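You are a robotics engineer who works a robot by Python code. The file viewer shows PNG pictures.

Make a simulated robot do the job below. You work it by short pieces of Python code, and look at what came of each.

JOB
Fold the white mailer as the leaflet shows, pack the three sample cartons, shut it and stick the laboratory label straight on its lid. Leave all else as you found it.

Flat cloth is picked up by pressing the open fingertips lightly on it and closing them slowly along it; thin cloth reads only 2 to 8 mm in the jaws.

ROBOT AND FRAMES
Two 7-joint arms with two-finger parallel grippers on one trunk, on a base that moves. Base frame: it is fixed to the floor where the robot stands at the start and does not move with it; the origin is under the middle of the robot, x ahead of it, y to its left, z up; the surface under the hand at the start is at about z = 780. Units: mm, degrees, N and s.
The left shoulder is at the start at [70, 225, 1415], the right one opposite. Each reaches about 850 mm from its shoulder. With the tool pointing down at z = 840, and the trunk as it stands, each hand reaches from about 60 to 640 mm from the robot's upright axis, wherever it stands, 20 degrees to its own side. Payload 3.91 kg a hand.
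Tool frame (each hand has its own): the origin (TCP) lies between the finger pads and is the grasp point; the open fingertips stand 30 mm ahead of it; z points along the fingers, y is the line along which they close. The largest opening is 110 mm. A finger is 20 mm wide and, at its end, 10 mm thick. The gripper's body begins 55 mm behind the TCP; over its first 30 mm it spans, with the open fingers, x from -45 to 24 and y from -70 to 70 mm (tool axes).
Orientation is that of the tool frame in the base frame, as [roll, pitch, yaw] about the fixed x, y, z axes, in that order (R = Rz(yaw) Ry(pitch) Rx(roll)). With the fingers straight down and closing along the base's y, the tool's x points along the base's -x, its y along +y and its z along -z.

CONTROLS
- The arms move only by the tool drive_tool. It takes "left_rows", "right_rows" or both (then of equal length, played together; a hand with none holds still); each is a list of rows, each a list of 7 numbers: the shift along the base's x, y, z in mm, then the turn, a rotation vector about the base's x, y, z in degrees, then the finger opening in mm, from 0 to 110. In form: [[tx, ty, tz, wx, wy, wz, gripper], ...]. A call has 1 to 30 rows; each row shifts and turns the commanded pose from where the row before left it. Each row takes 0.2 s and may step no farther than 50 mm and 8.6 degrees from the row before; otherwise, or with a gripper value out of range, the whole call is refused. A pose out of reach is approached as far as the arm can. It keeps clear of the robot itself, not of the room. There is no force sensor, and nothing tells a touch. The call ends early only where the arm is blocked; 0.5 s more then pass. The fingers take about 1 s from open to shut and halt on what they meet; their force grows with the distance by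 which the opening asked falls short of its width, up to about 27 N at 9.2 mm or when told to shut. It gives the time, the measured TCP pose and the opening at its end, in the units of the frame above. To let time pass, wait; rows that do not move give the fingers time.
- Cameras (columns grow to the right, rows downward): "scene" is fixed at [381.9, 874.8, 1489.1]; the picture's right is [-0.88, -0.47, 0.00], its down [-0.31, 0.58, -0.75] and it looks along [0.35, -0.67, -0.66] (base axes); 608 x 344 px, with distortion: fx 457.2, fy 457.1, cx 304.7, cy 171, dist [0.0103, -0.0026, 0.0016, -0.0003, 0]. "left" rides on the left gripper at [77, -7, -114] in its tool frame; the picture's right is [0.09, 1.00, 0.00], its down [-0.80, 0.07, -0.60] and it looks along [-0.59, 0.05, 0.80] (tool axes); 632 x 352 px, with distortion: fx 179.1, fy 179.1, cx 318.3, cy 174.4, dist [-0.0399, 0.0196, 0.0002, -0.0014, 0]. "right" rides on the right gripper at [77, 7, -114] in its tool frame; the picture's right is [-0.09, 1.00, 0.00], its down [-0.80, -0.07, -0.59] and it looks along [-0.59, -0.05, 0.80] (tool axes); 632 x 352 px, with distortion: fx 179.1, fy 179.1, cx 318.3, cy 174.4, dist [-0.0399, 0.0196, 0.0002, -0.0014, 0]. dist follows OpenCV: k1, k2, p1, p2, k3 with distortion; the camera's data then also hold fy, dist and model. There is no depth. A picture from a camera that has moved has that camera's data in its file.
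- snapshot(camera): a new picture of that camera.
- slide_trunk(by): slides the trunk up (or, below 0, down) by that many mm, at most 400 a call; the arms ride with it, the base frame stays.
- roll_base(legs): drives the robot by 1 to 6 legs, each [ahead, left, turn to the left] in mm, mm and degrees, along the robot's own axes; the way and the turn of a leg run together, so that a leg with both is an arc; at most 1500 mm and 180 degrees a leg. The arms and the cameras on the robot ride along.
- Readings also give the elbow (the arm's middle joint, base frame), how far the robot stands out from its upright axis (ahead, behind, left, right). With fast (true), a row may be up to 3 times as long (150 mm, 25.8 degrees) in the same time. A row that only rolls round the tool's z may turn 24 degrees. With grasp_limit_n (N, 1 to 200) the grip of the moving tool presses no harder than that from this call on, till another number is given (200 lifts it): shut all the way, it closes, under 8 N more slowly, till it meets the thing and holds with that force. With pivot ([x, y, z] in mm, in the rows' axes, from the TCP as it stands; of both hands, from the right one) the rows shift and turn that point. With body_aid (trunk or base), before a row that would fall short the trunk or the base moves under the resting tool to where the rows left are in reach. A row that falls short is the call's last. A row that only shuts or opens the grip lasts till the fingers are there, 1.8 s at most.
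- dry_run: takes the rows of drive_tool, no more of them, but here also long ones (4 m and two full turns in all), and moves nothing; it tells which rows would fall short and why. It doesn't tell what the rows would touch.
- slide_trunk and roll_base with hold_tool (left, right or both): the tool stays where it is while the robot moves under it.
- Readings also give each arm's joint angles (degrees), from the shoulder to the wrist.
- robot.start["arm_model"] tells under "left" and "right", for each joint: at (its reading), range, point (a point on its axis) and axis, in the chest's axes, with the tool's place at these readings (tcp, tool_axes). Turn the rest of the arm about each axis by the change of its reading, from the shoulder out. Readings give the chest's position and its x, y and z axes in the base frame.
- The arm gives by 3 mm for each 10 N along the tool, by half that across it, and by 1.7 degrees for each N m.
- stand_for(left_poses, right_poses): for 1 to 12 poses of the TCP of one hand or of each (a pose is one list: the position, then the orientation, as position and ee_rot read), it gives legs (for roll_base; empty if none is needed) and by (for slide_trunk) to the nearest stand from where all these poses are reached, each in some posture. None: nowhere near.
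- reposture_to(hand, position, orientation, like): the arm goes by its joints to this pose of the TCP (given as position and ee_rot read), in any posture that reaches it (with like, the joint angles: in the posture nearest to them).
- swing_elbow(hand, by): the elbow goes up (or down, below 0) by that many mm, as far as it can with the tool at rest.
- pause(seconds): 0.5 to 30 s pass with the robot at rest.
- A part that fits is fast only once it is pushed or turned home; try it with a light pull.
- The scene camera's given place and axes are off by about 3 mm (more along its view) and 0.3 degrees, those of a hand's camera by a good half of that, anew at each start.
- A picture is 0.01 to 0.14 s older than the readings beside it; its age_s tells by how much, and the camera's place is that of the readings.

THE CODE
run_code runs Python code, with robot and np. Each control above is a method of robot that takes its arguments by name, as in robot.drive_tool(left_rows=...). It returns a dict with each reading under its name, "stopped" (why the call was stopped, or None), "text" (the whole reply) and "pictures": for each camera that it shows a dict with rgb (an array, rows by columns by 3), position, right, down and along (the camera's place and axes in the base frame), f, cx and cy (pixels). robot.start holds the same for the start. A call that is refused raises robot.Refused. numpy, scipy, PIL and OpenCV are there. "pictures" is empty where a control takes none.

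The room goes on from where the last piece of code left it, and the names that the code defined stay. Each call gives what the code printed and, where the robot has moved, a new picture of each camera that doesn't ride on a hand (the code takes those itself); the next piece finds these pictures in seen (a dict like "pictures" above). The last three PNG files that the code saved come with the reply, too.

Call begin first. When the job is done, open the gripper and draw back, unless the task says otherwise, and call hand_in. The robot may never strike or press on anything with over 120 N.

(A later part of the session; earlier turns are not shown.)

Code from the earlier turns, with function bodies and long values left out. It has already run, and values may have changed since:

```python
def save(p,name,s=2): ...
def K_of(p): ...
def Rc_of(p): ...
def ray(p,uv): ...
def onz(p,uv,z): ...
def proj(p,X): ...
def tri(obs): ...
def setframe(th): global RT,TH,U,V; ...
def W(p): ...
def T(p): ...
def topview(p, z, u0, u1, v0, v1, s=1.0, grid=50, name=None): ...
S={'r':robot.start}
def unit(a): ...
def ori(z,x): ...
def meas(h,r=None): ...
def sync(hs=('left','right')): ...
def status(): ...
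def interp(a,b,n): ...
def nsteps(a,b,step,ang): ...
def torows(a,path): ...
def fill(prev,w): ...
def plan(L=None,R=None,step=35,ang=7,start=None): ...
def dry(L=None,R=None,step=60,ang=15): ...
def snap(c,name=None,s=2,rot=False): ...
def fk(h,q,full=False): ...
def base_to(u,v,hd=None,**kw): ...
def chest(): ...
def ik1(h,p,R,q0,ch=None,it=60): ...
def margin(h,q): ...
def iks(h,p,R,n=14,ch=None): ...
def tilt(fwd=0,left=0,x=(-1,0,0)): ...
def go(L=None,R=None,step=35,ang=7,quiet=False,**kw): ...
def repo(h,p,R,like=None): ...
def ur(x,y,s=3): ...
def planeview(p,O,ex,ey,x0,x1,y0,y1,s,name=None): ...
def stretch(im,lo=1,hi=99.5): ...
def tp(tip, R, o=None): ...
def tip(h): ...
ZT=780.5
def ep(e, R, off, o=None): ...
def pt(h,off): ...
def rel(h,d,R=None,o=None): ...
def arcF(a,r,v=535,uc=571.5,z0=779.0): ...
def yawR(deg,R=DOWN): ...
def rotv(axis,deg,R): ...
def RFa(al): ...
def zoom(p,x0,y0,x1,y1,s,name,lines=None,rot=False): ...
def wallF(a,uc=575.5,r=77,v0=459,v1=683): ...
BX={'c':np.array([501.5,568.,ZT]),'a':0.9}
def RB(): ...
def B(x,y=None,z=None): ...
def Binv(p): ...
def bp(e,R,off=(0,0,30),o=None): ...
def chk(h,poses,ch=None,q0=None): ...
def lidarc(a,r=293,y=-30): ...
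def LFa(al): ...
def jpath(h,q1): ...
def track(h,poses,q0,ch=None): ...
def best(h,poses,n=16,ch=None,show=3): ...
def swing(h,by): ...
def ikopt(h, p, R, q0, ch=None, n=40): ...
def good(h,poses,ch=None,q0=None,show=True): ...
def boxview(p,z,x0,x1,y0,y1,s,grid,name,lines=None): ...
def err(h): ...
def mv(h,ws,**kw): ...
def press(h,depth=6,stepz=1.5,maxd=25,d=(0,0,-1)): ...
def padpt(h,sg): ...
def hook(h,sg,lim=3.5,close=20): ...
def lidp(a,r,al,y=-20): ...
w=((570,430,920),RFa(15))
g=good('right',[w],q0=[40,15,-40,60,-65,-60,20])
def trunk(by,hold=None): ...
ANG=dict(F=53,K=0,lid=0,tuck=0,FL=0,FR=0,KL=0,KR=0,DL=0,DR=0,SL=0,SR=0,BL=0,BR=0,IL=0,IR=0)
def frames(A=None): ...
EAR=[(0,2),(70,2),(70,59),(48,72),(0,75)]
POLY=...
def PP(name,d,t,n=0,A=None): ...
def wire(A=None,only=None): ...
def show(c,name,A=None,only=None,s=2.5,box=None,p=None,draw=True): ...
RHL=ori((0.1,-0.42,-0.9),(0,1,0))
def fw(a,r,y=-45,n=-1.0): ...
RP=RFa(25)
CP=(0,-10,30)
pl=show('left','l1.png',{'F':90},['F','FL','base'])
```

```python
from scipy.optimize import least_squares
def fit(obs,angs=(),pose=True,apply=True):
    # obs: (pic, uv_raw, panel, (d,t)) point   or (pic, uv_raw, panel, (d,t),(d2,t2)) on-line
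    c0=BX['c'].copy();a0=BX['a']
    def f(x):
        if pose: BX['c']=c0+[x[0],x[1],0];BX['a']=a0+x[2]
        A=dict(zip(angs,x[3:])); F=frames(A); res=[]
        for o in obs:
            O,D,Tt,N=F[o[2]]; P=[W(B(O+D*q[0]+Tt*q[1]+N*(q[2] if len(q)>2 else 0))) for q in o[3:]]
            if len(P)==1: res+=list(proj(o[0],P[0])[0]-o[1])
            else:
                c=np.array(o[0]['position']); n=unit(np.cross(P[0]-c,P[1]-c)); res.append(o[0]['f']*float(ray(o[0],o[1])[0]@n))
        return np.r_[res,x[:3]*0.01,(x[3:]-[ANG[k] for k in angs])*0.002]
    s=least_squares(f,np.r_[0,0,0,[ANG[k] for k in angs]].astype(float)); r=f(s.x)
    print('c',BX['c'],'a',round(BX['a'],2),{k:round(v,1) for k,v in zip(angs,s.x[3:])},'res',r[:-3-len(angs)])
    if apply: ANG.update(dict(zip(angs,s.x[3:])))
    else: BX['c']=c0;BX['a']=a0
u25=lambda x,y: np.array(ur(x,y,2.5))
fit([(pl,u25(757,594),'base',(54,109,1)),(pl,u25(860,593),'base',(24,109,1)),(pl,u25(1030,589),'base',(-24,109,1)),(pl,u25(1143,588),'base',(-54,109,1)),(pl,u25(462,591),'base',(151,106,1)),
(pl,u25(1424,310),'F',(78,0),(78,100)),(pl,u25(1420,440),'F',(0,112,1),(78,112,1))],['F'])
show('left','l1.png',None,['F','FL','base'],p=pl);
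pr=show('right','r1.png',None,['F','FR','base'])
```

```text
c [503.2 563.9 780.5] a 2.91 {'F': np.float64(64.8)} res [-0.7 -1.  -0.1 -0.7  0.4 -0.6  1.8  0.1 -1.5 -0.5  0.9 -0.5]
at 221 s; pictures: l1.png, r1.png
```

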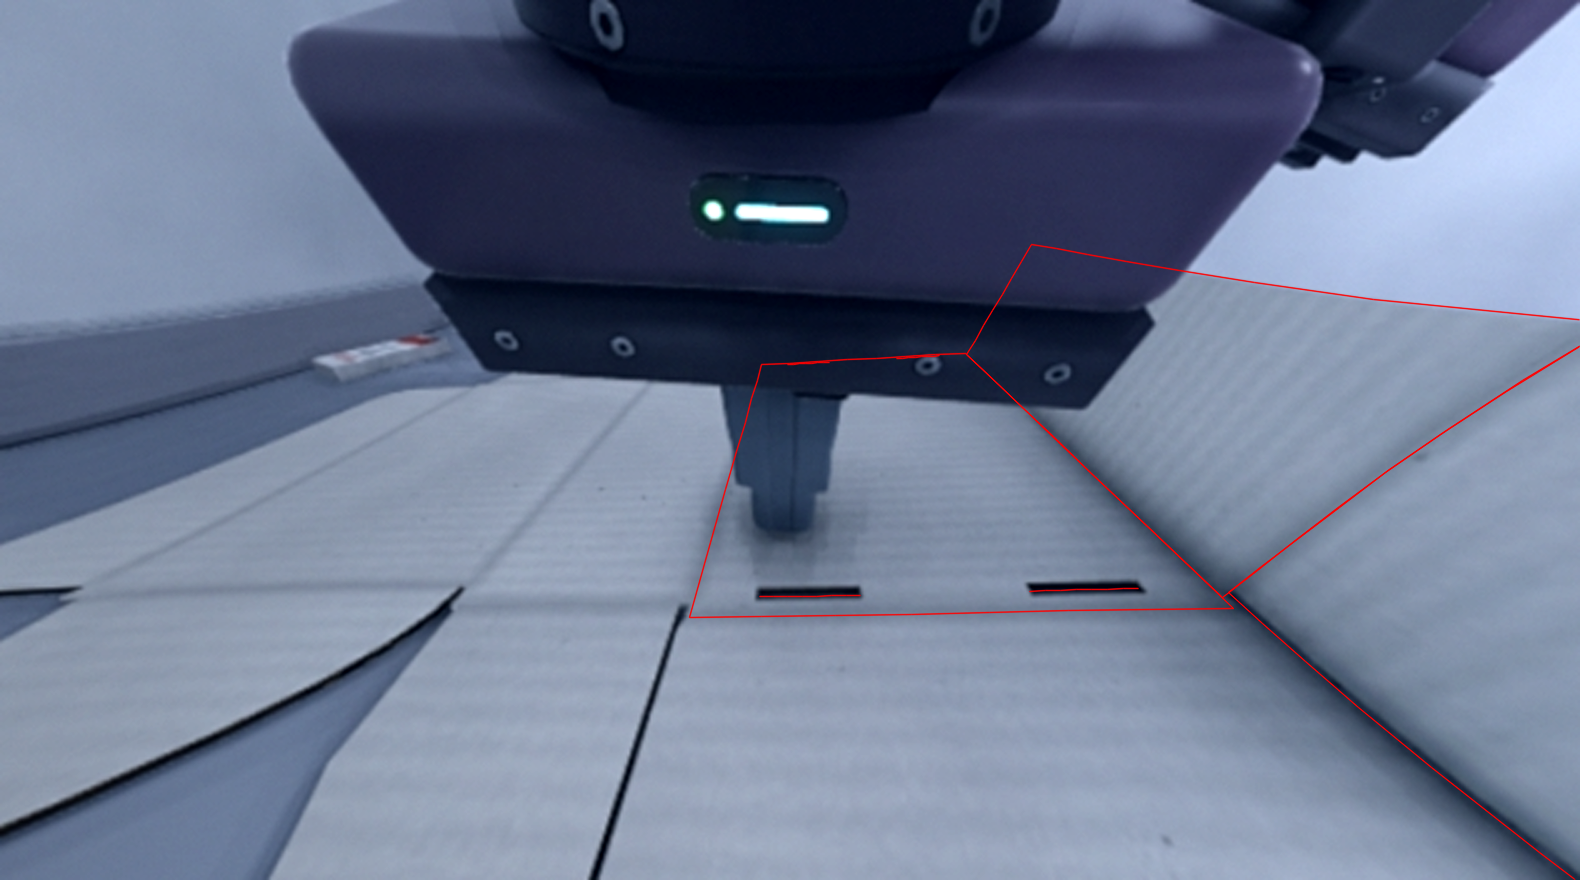

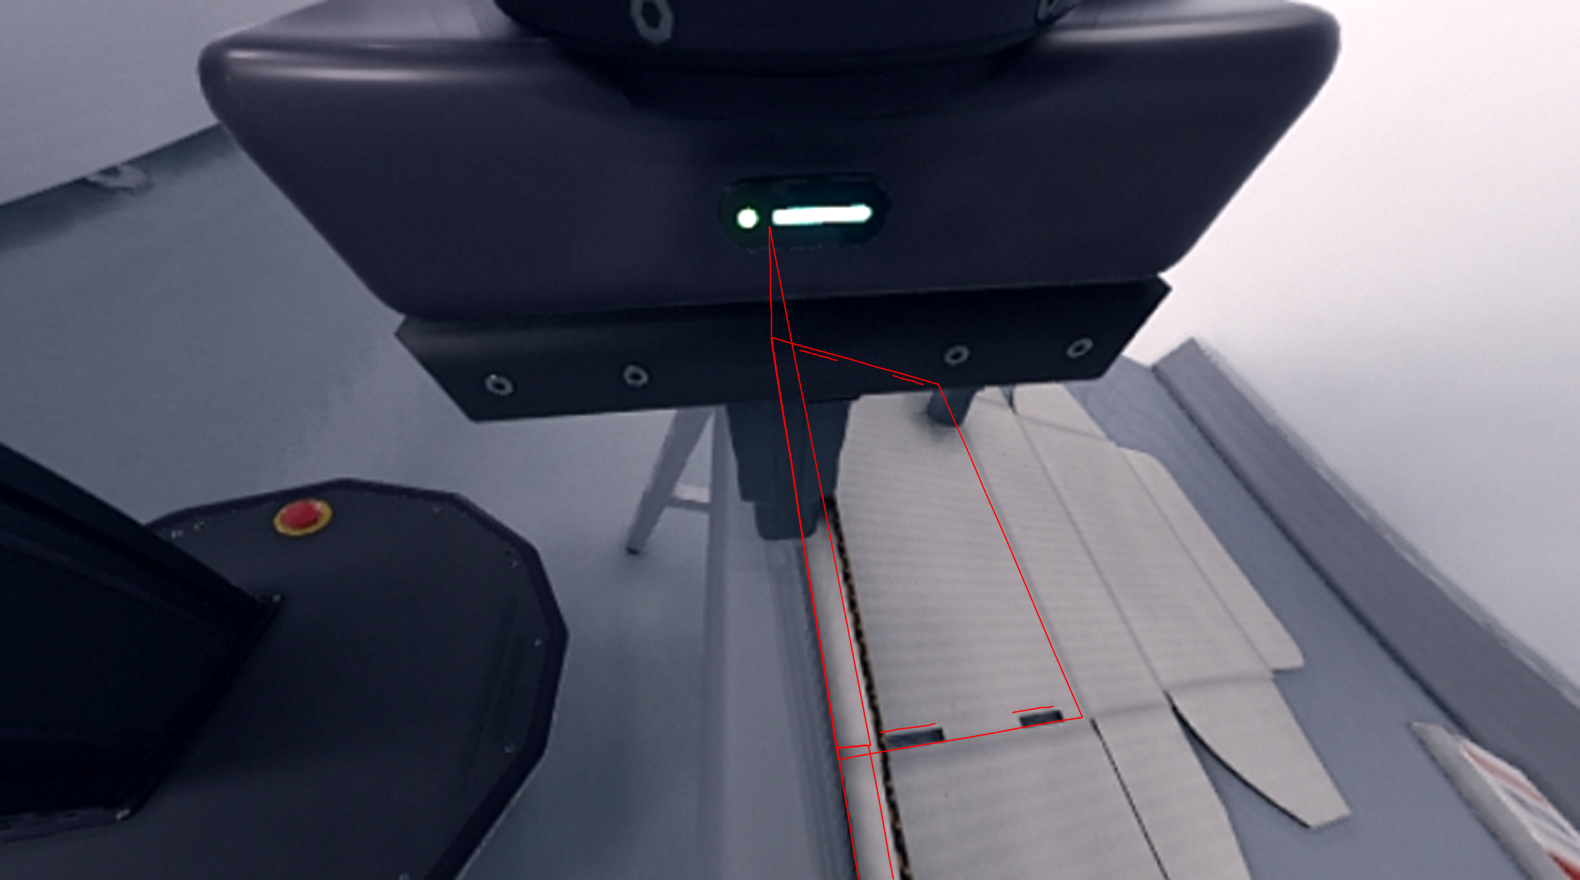

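```python
BX['c']+=[1.5,-1,0]
go(L=[rel('left',(0,0,12)),bp((56,50,11),RHL)],quiet=True)
press('left',7.5)
go(R=[bp(fw(a,58,-35),RP,CP) for a in (65,80,95,105,115,124,132)],step=8,quiet=True)
robot.pause(seconds=1.0)
print(Binv(pt('right',CP)),fw(132,58,-35))
pl0=show('left','l0.png',{'F':132},['F','FL','base'])
go(R=[bp(fw(a,58,-35),RP,CP) for a in (115,100,85,65)],step=10,quiet=True)
pl=show('left','l1.png',{'F':90},['F','FL','base'])
pr=show('right','r1.png',{'F':90},['F','FR','base'])
```

```text
press left moved 10.5 lag 7.2 tip [54.7 49.6  7.4]
[-35.2 -36.5  46.1] [-35.9 -35.   44.8]
at 231 s; pictures: scene, l0.png, l1.png, r1.png
```

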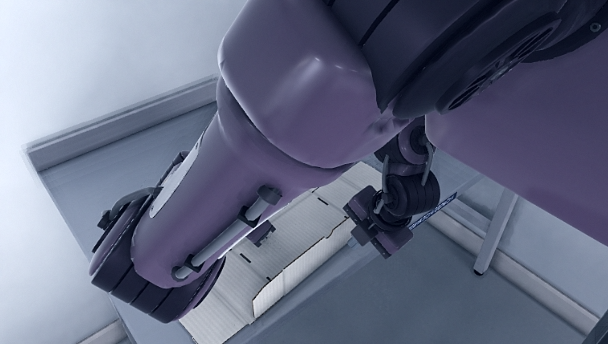

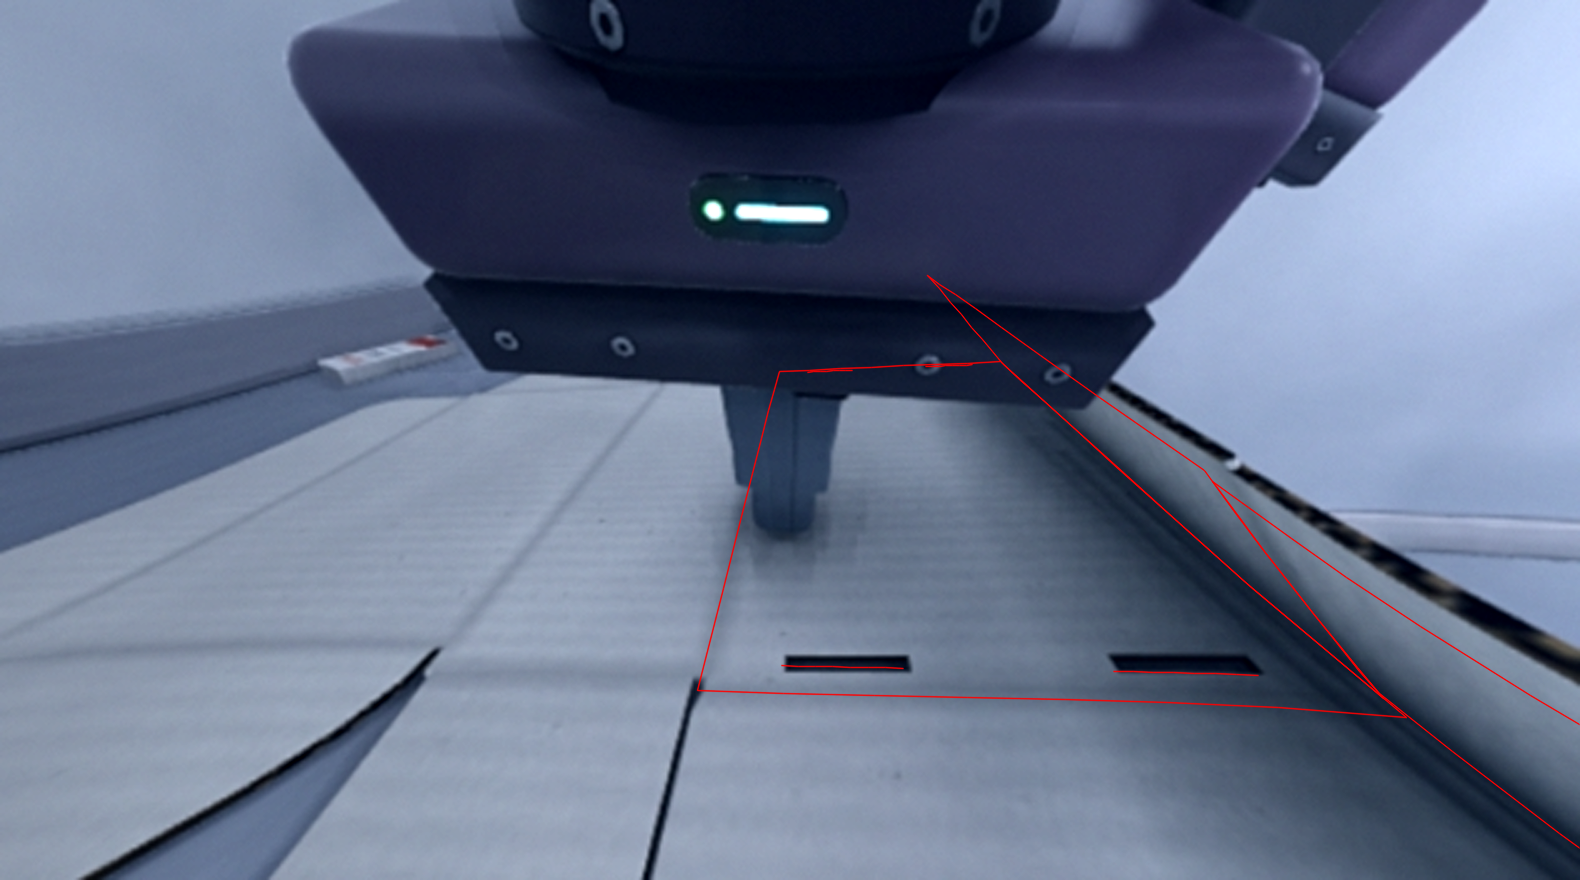

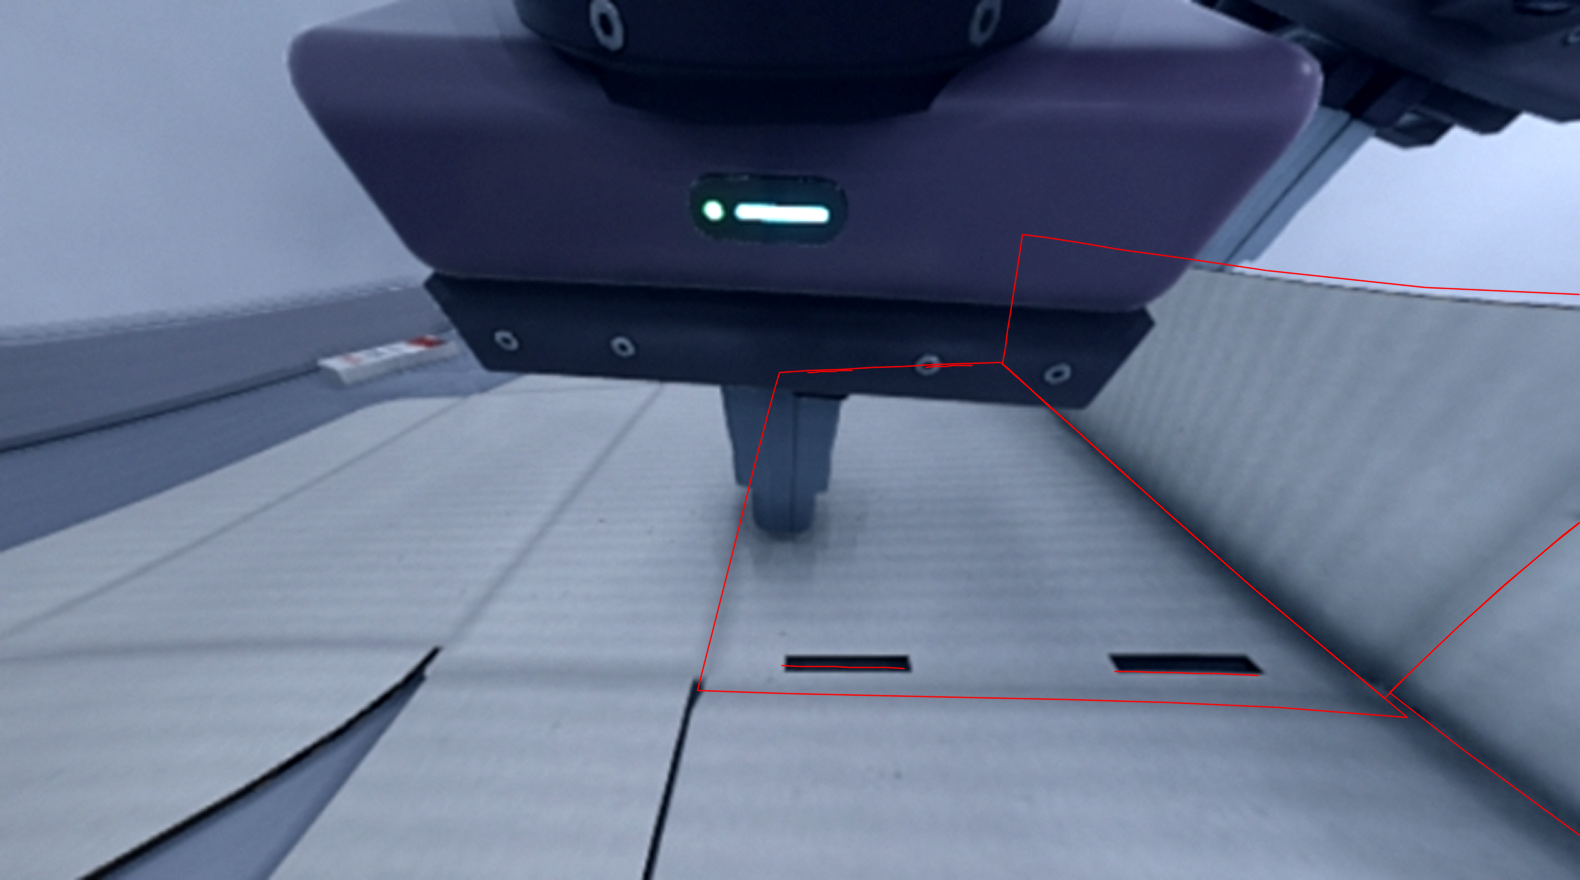

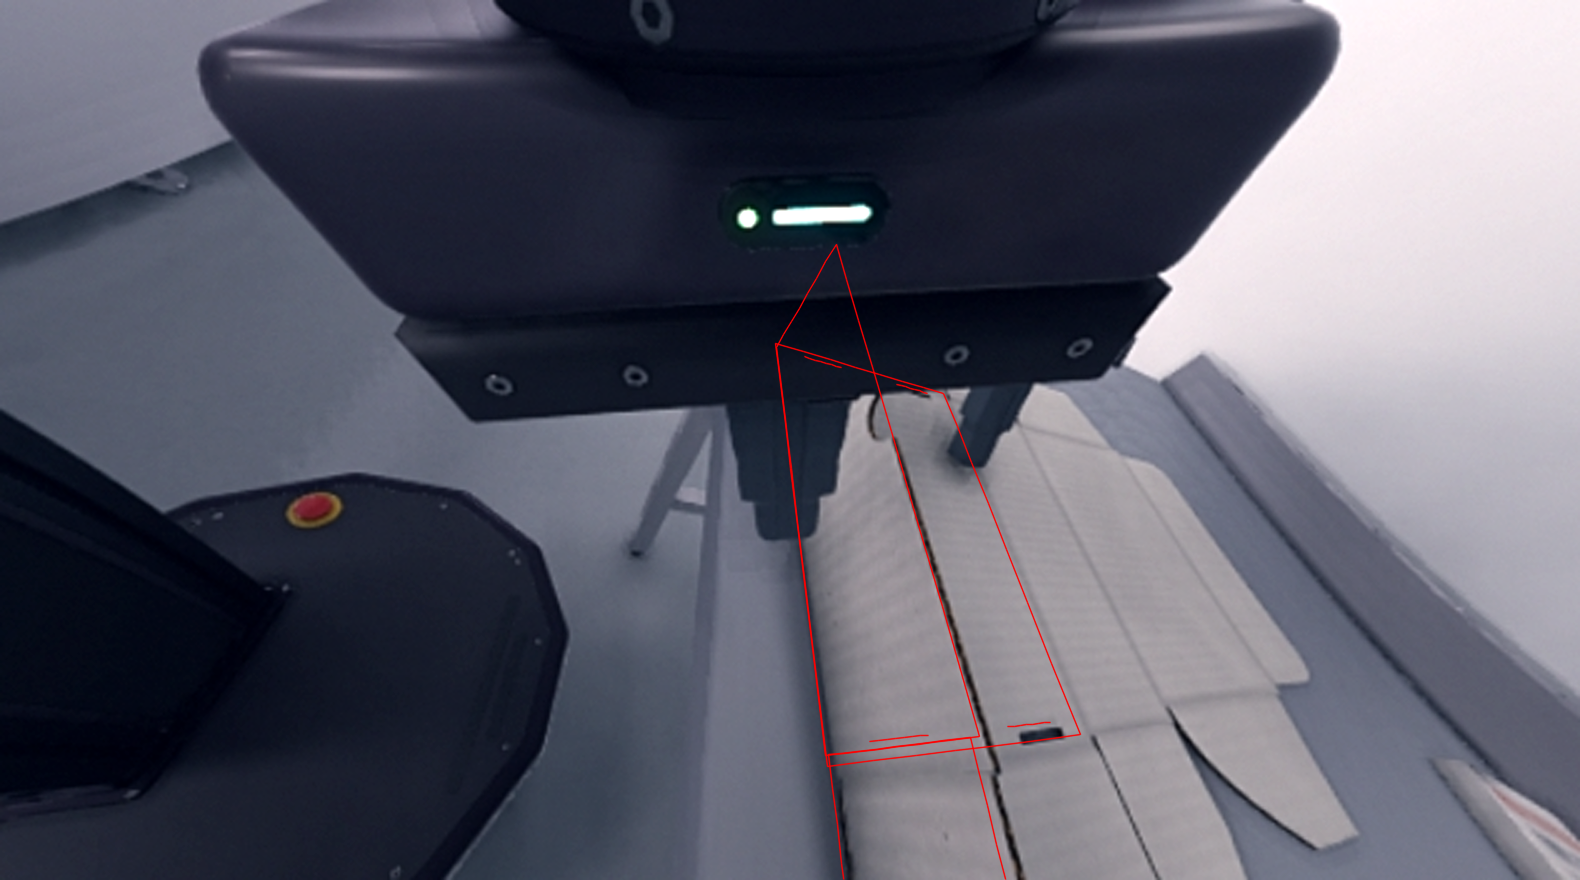

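```python
ANG['F']=92.5
for h,p,uv in (('left',pl,u25(783,531)),('right',pr,u25(788,539))):
    P,R,o=meas(h); c=(T(p['position'])-P)@R; d=T(ray(p,uv)[0])@R
    print(h,'cam in tool',c,'tip edge at z=30:',c+d*(30-c[2])/d[2])
for nm,p,uv in (('left',pl,[u25(847,663),u25(1187,663)]),('right',pr,[u25(1042,735),u25(910,390)])):
    print(nm,Binv(T(onz(p,uv,782.3))))
```

```text
left cam in tool [  76.5   -7.3 -114. ] tip edge at z=30: [ 9.  -1.4 30. ]
right cam in tool [  80.     5.4 -114. ] tip edge at z=30: [15.3 -2.1 30. ]
left [[ 37.6 107.8   1.8]
 [-41.4 106.5   1.8]]
right [[  45.4 -113.9    1.8]
 [  36.4  106.6    1.8]]
at 231 s; pictures: none, as the robot has not moved
```

```python
_snap=snap
def snap(c,name=None,s=2,rot=False):
    p=_snap(c,name,s,rot)
    if c=='right':
        p=dict(p); xt=-0.80*np.array(p['down'])-0.59*np.array(p['along'])-0.09*np.array(p['right']); p['position']=np.array(p['position'])-2.5*xt
    return p
BX['c']+=[1,0,0]
go(L=[rel('left',(0,5,15)),rel('left',(-40,110,130))],R=[bp((-125,-40,125),RFa(20))],quiet=True)
base_to(160,600)
c0=BX['c'].copy();a0=BX['a']
def turnpath(c1,a1,gp,R,n=10,off=(0,0,30)):
    c0=BX['c'].copy();a0=BX['a'];ws=[]
    for k in range(1,n+1):
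        t=k/n; BX['c']=c0+(np.array([c1[0],c1[1],ZT])-c0)*t; BX['a']=a0+(a1-a0)*t; ws.append(bp(gp,R,off))
    BX['c']=c0;BX['a']=a0; return ws
GP=PP('F',48,-40)
tw=turnpath((620,620),90,GP,RFa(0))
dry(R=[bp(GP+[0,0,60],RFa(0),o=40),bp(GP,RFa(0))]+tw)
go(R=[bp(GP+[0,0,55],RFa(0),o=40)])
pr=show('right','r1.png',None,['F','FR','base'])
```

```text
base [162.8 605.8] -21.2 None
every row is in reach
left p [585.  785.7 938.7] err [-2.3 -0.8  0.7] rot [ 0.1 -0.1 -0.1] z [0.12, -0.42, -0.9] x [-0.01, 0.91, -0.42] o 0.1 
   q [21.0, 51.3, -47.0, 95.6, -56.3, -16.6, 16.9] elb [ 318.2 1050.  1246.2]
right p [436.2 518.9 915. ] err [ 0.3 -0.4  0.5] rot [ 0.1  0.1 -0.1] z [-0.0, 0.0, -1.0] x [0.05, -1.0, -0.0] o 40.0 
   q [59.6, 29.4, -109.6, 107.3, -63.0, -35.3, 71.0] elb [ 460.8  241.9 1284.1]
t 237.3 stopped None chest [ 165.2  602.7 1427.9]
at 237 s; pictures: scene, r1.png
```

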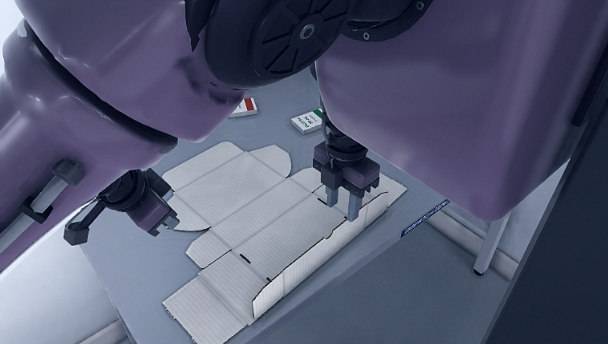

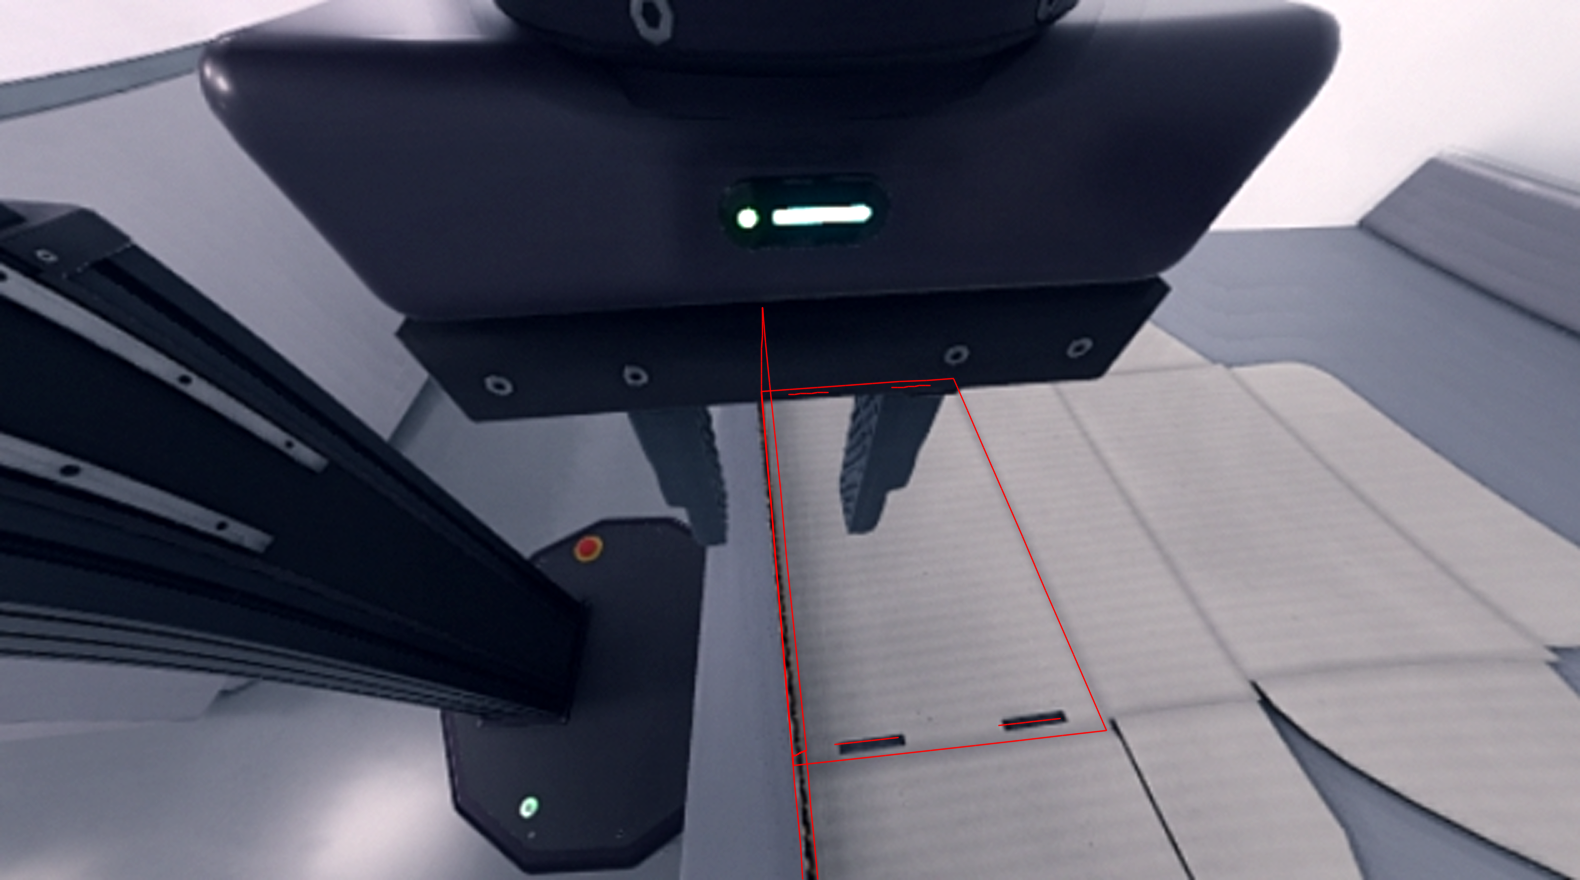

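```python
ANG['F']=90; BX['c']+=[1.5,0,0]
GP=PP('F',48,-40)
go(R=[bp(GP,RFa(0),o=40)],step=15,quiet=True)
go(R=[(None,None,0)],quiet=True,grasp_limit_n=200); print(meas('right')[2])
tw=turnpath((620,620),90,GP+[0,0,1],RFa(0),12)
go(R=tw,step=6,ang=3)
BX['c']=np.array([620,620,ZT]);BX['a']=90.
pr=show('right','r1.png'); ps=show('scene','s.png')
```

```text
2.9
left p [585.1 785.9 938.7] err [-2.1 -0.6  0.7] rot [ 0.1 -0.1 -0.1] z [0.12, -0.42, -0.9] x [-0.01, 0.91, -0.42] o 0.1 
   q [20.9, 51.5, -46.8, 96.2, -56.4, -16.7, 17.3] elb [ 315.8 1050.5 1244.6]
right p [662.1 545.2 860.2] err [ 2.1 -0.8 -0.3] rot [ 0.1 -0.  -0.1] z [0.0, 0.0, -1.0] x [1.0, -0.0, 0.0] o 2.6 
   q [71.2, 1.0, -128.9, 52.3, -47.4, 6.2, -29.6] elb [ 510.6  386.2 1314.4]
t 249.4 stopped None chest [ 167.4  603.  1424.3]
at 249 s; pictures: scene, r1.png, s.png
```

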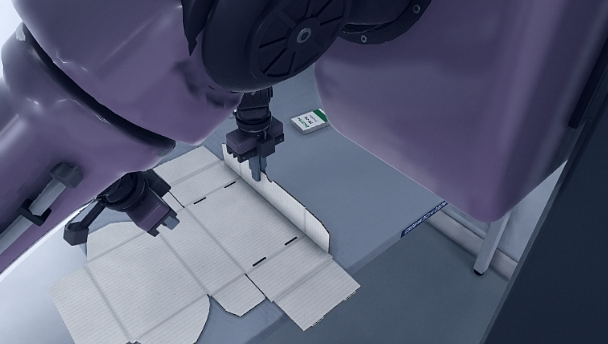

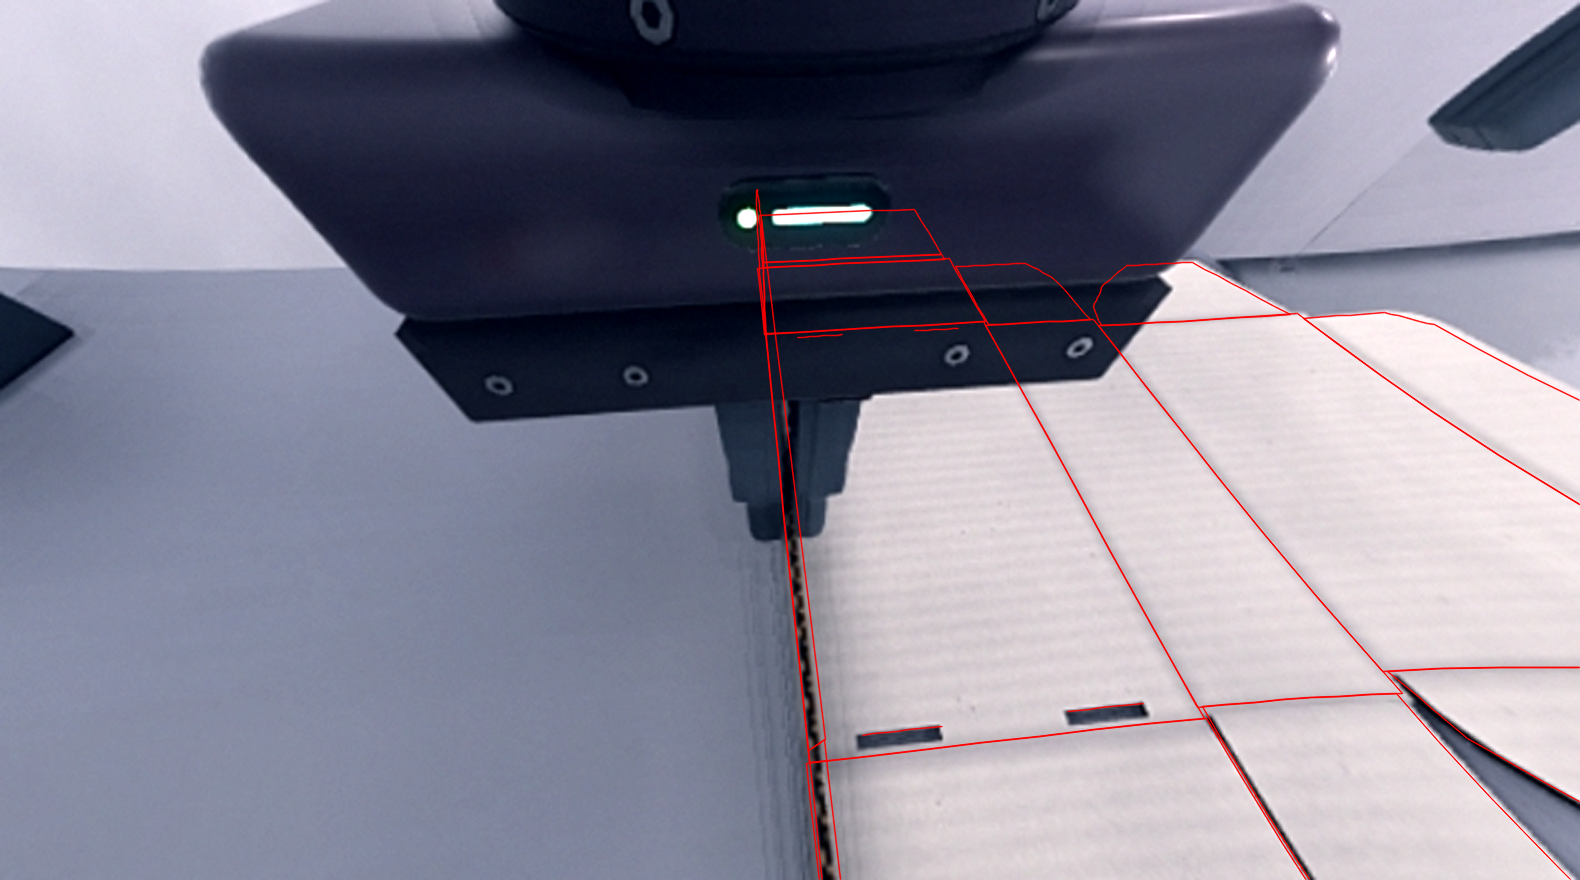

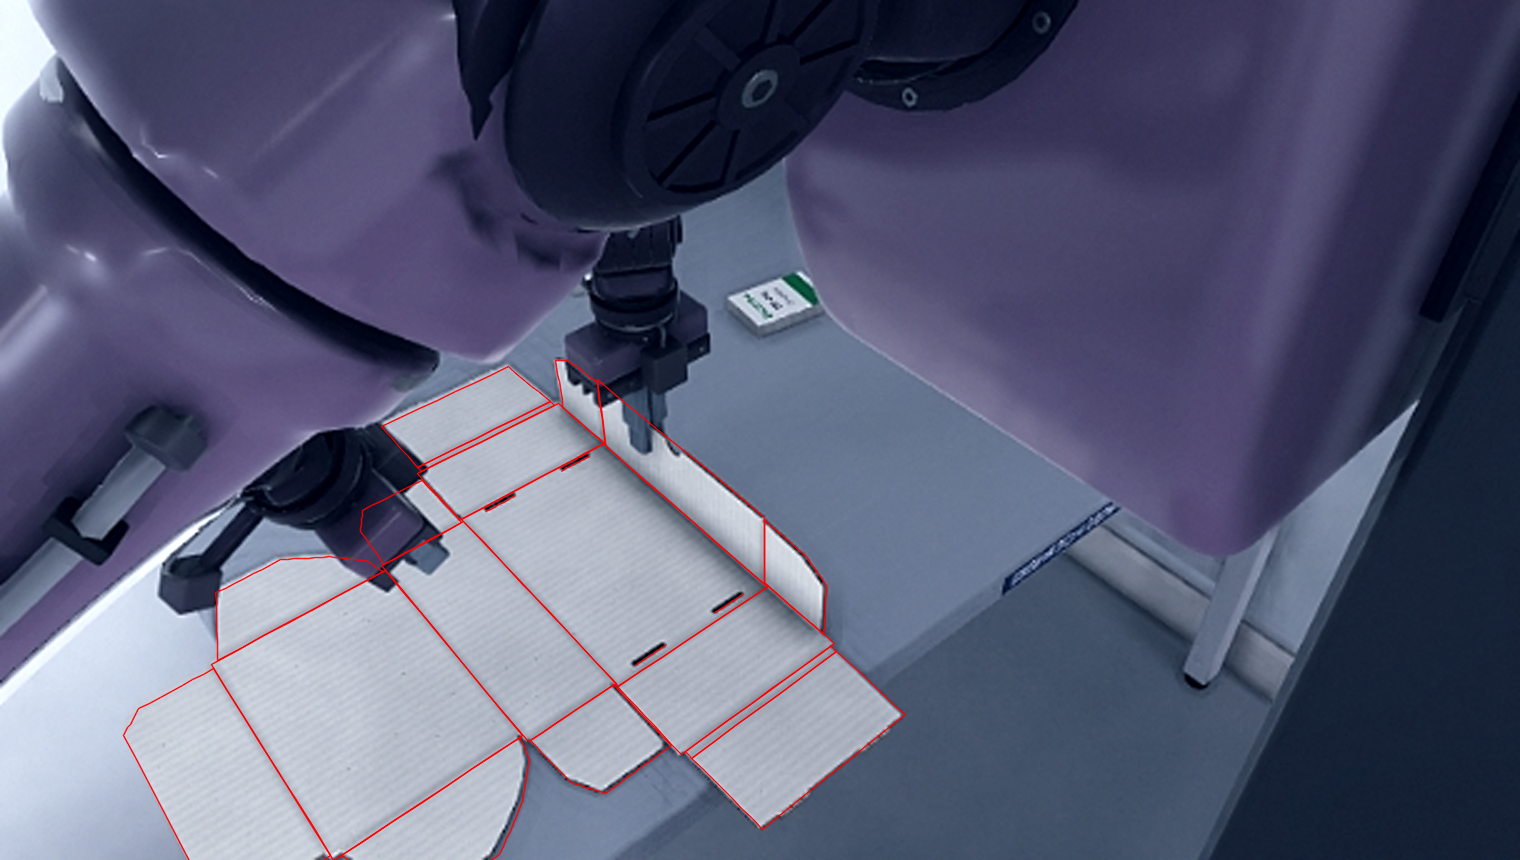

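```python
go(R=[(None,None,40),bp(GP+[0,0,70],RFa(0),o=40)],step=20,quiet=True)
def dirR(az,el,xdown=True):  # box frame: tool points along azimuth az, el below level
    az,el=np.radians(az),np.radians(el); z=np.array([np.cos(az)*np.cos(el),np.sin(az)*np.cos(el),-np.sin(el)])
    return ori(z,(0,0,-1) if xdown else (0,0,1))
TE=(-10,0,30)
def kp(a,r,y=55): a=np.radians(a); return (74+r*np.cos(a),y,1+r*np.sin(a))
LP=[(-4,262,18),(10,260,18),(25,252,18),(40,235,18),(55,205,20),(68,160,22),(78,110,28),(85,64,35),(100,60,38),(115,60,42),(128,60,45)]
lw=[bp(kp(a,r),dirR(205,el),TE) for a,r,el in LP]
RHN=dirR(-90,50)
hw=bp((0,160,8),RHN,o=90)
for ub,vb,zc in ((150,760,1400),(150,760,1330),(150,830,1330),(190,800,1330)):
    ch=(np.array([ub+3,vb,zc]),np.eye(3))
    print(ub,vb,zc,[round(m) for m,q in good('left',lw,ch,[20,40,-40,60,-50,-20,60],False)],[round(m) for m,q in good('right',[hw],ch,[0,20,-20,90,-20,-40,40],False)])
```

```text
150 760 1400 [22, 37, 47, 52, 46, 49, 55, 54, 52, 49, 46] [41]
150 760 1330 [37, 45, 50, 38, 32, 35, 41, 47, 48, 49, 51] [33]
150 830 1330 [46, 54, 46, 37, 33, 38, 45, 51, 47, 44, 40] [30]
190 800 1330 [43, 51, 42, 32, 27, 31, 38, 45, 46, 48, 48] [29]
at 251 s; pictures: scene
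```

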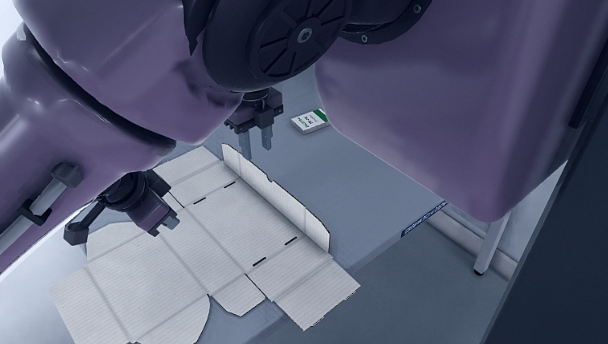

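```python
go(R=[((590,470,960),yawR(90),90),((500,480,970),tilt(20),90)],L=[rel('left',(0,0,40))],quiet=True)
base_to(140,730)
trunk(-65)
w0=bp(kp(18,380),dirR(205,18),TE); w1=bp((420,55,-18),dirR(205,18),TE)
dry(L=[w0,w1]+lw[:1],R=[bp((0,165,60),RHN),bp((0,160,15),RHN)])
status()
```

```text
base [140.5 728.7] -20.9 None
trunk 1361.5 None
every row is in reach
left p [562.8 910.8 913.2] err [0. 0. 0.] rot [0. 0. 0.] z [0.13, -0.42, -0.9] x [-0.01, 0.91, -0.42] o 0.1 
   q [22.6, 54.0, -44.4, 101.8, -61.3, -16.4, 22.9] elb [ 296.7 1185.1 1193.7]
right p [478.7 604.7 905.2] err [0. 0. 0.] rot [0. 0. 0.] z [0.34, 0.0, -0.94] x [-0.94, -0.0, -0.34] o 90.4 
   q [51.4, 44.8, -95.0, 118.8, -59.5, -57.5, 148.9] elb [ 386.4  302.2 1218.2]
t 260.5 stopped None chest [ 143.7  726.1 1361.5]
at 260 s; pictures: scene
```

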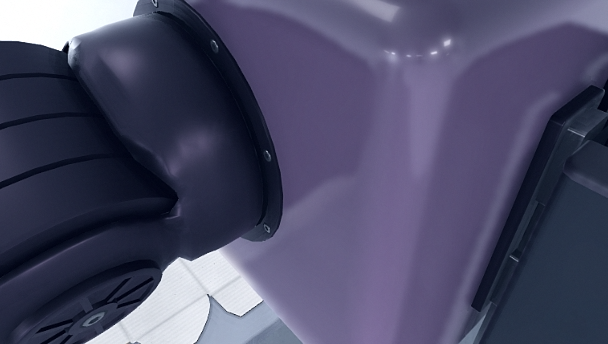

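```python
go(L=[w0,w1],R=[bp((0,165,60),RHN),bp((0,160,12),RHN)])
press('right',7.5)
pl=show('left','l1.png');pr=show('right','r1.png')
```

```text
STOPPED None
['left hand out of reach, approached as far as the arm can: row 12 (row 12: the arm is stretched; short by 4.0 mm and 0.0 degrees)']
left p [ 552.6 1070.9  765.8] err [1.  2.2 3.5] rot [0.1 0.3 0. ] z [0.4, -0.86, -0.31] x [-0.13, 0.28, -0.95] o 0.1 
   q [26.5, 29.5, -76.3, 7.3, -9.0, 84.0, 25.1] elb [ 337.2 1081.6 1120.7]
right p [442.  620.7 812.8] err [ 1.3  0.7 -2.7] rot [-0.1  0.2  0.2] z [0.64, 0.0, -0.77] x [-0.77, -0.0, -0.64] o 90.4 
   q [10.6, 37.7, -95.2, 101.4, 57.5, -50.7, 44.2] elb [ 253.1  331.5 1117.1]
t 266.4 stopped None chest [ 142.1  726.6 1361.1]
Traceback (most recent call last):
  File "code56", line 2, in <module>
    go(L=[w0,w1],R=[bp((0,165,60),RHN),bp((0,160,12),RHN)])
    ~~^^^^^^^^^^^^^^^^^^^^^^^^^^^^^^^^^^^^^^^^^^^^^^^^^^^^^
  File "code6", line 38, in go
    print('STOPPED',r['stopped']); print([l for l in r['text'].split('\n') if 'reach' in l or 'short' in l or 'block' in l]); status(); sync(list(paths)); raise RuntimeError('stopped')
                                                                                                                                                           ^^^^^^^^^^^^^^^^^^^^^^^^^^^^^
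RuntimeError: stopped
at 266 s; pictures: scene
```

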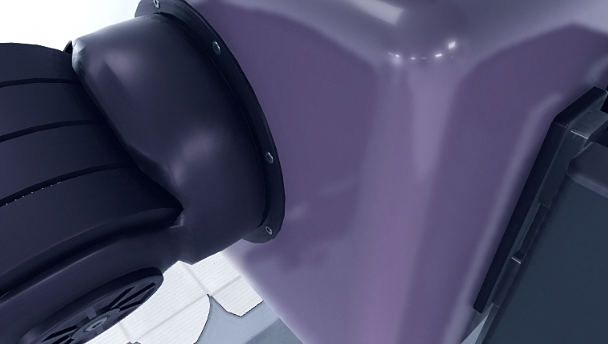

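```python
print(Binv(tip('right')))
press('right',7.5)
pl=show('left','l0.png')
go(L=[bp(kp(-3.8,262),dirR(205,18),TE)],step=15)
pl=show('left','l1.png');pr=show('right','r1.png')
```

```text
[  0.8 158.8   9.3]
press right moved 9.0 lag 7.9 tip [  0.6 158.8   8.4]
left p [549.  984.4 765. ] err [-2.7  0.3  1.1] rot [-0.2 -0.1  0. ] z [0.4, -0.86, -0.31] x [-0.13, 0.28, -0.95] o 0.1 
   q [18.1, 40.0, -66.6, 41.9, -12.2, 61.3, 20.8] elb [ 291.4 1127.3 1132.3]
right p [441.9 620.6 811.7] err [-0.2 -0.2  7.9] rot [ 0.1 -0.6 -0.1] z [0.65, 0.0, -0.76] x [-0.76, -0.0, -0.65] o 90.2 
   q [10.5, 37.4, -95.1, 100.5, 57.6, -49.8, 44.5] elb [ 254.2  334.6 1117.4]
t 270.7 stopped None chest [ 139.9  726.6 1360.4]
at 271 s; pictures: scene, l0.png, l1.png, r1.png
```

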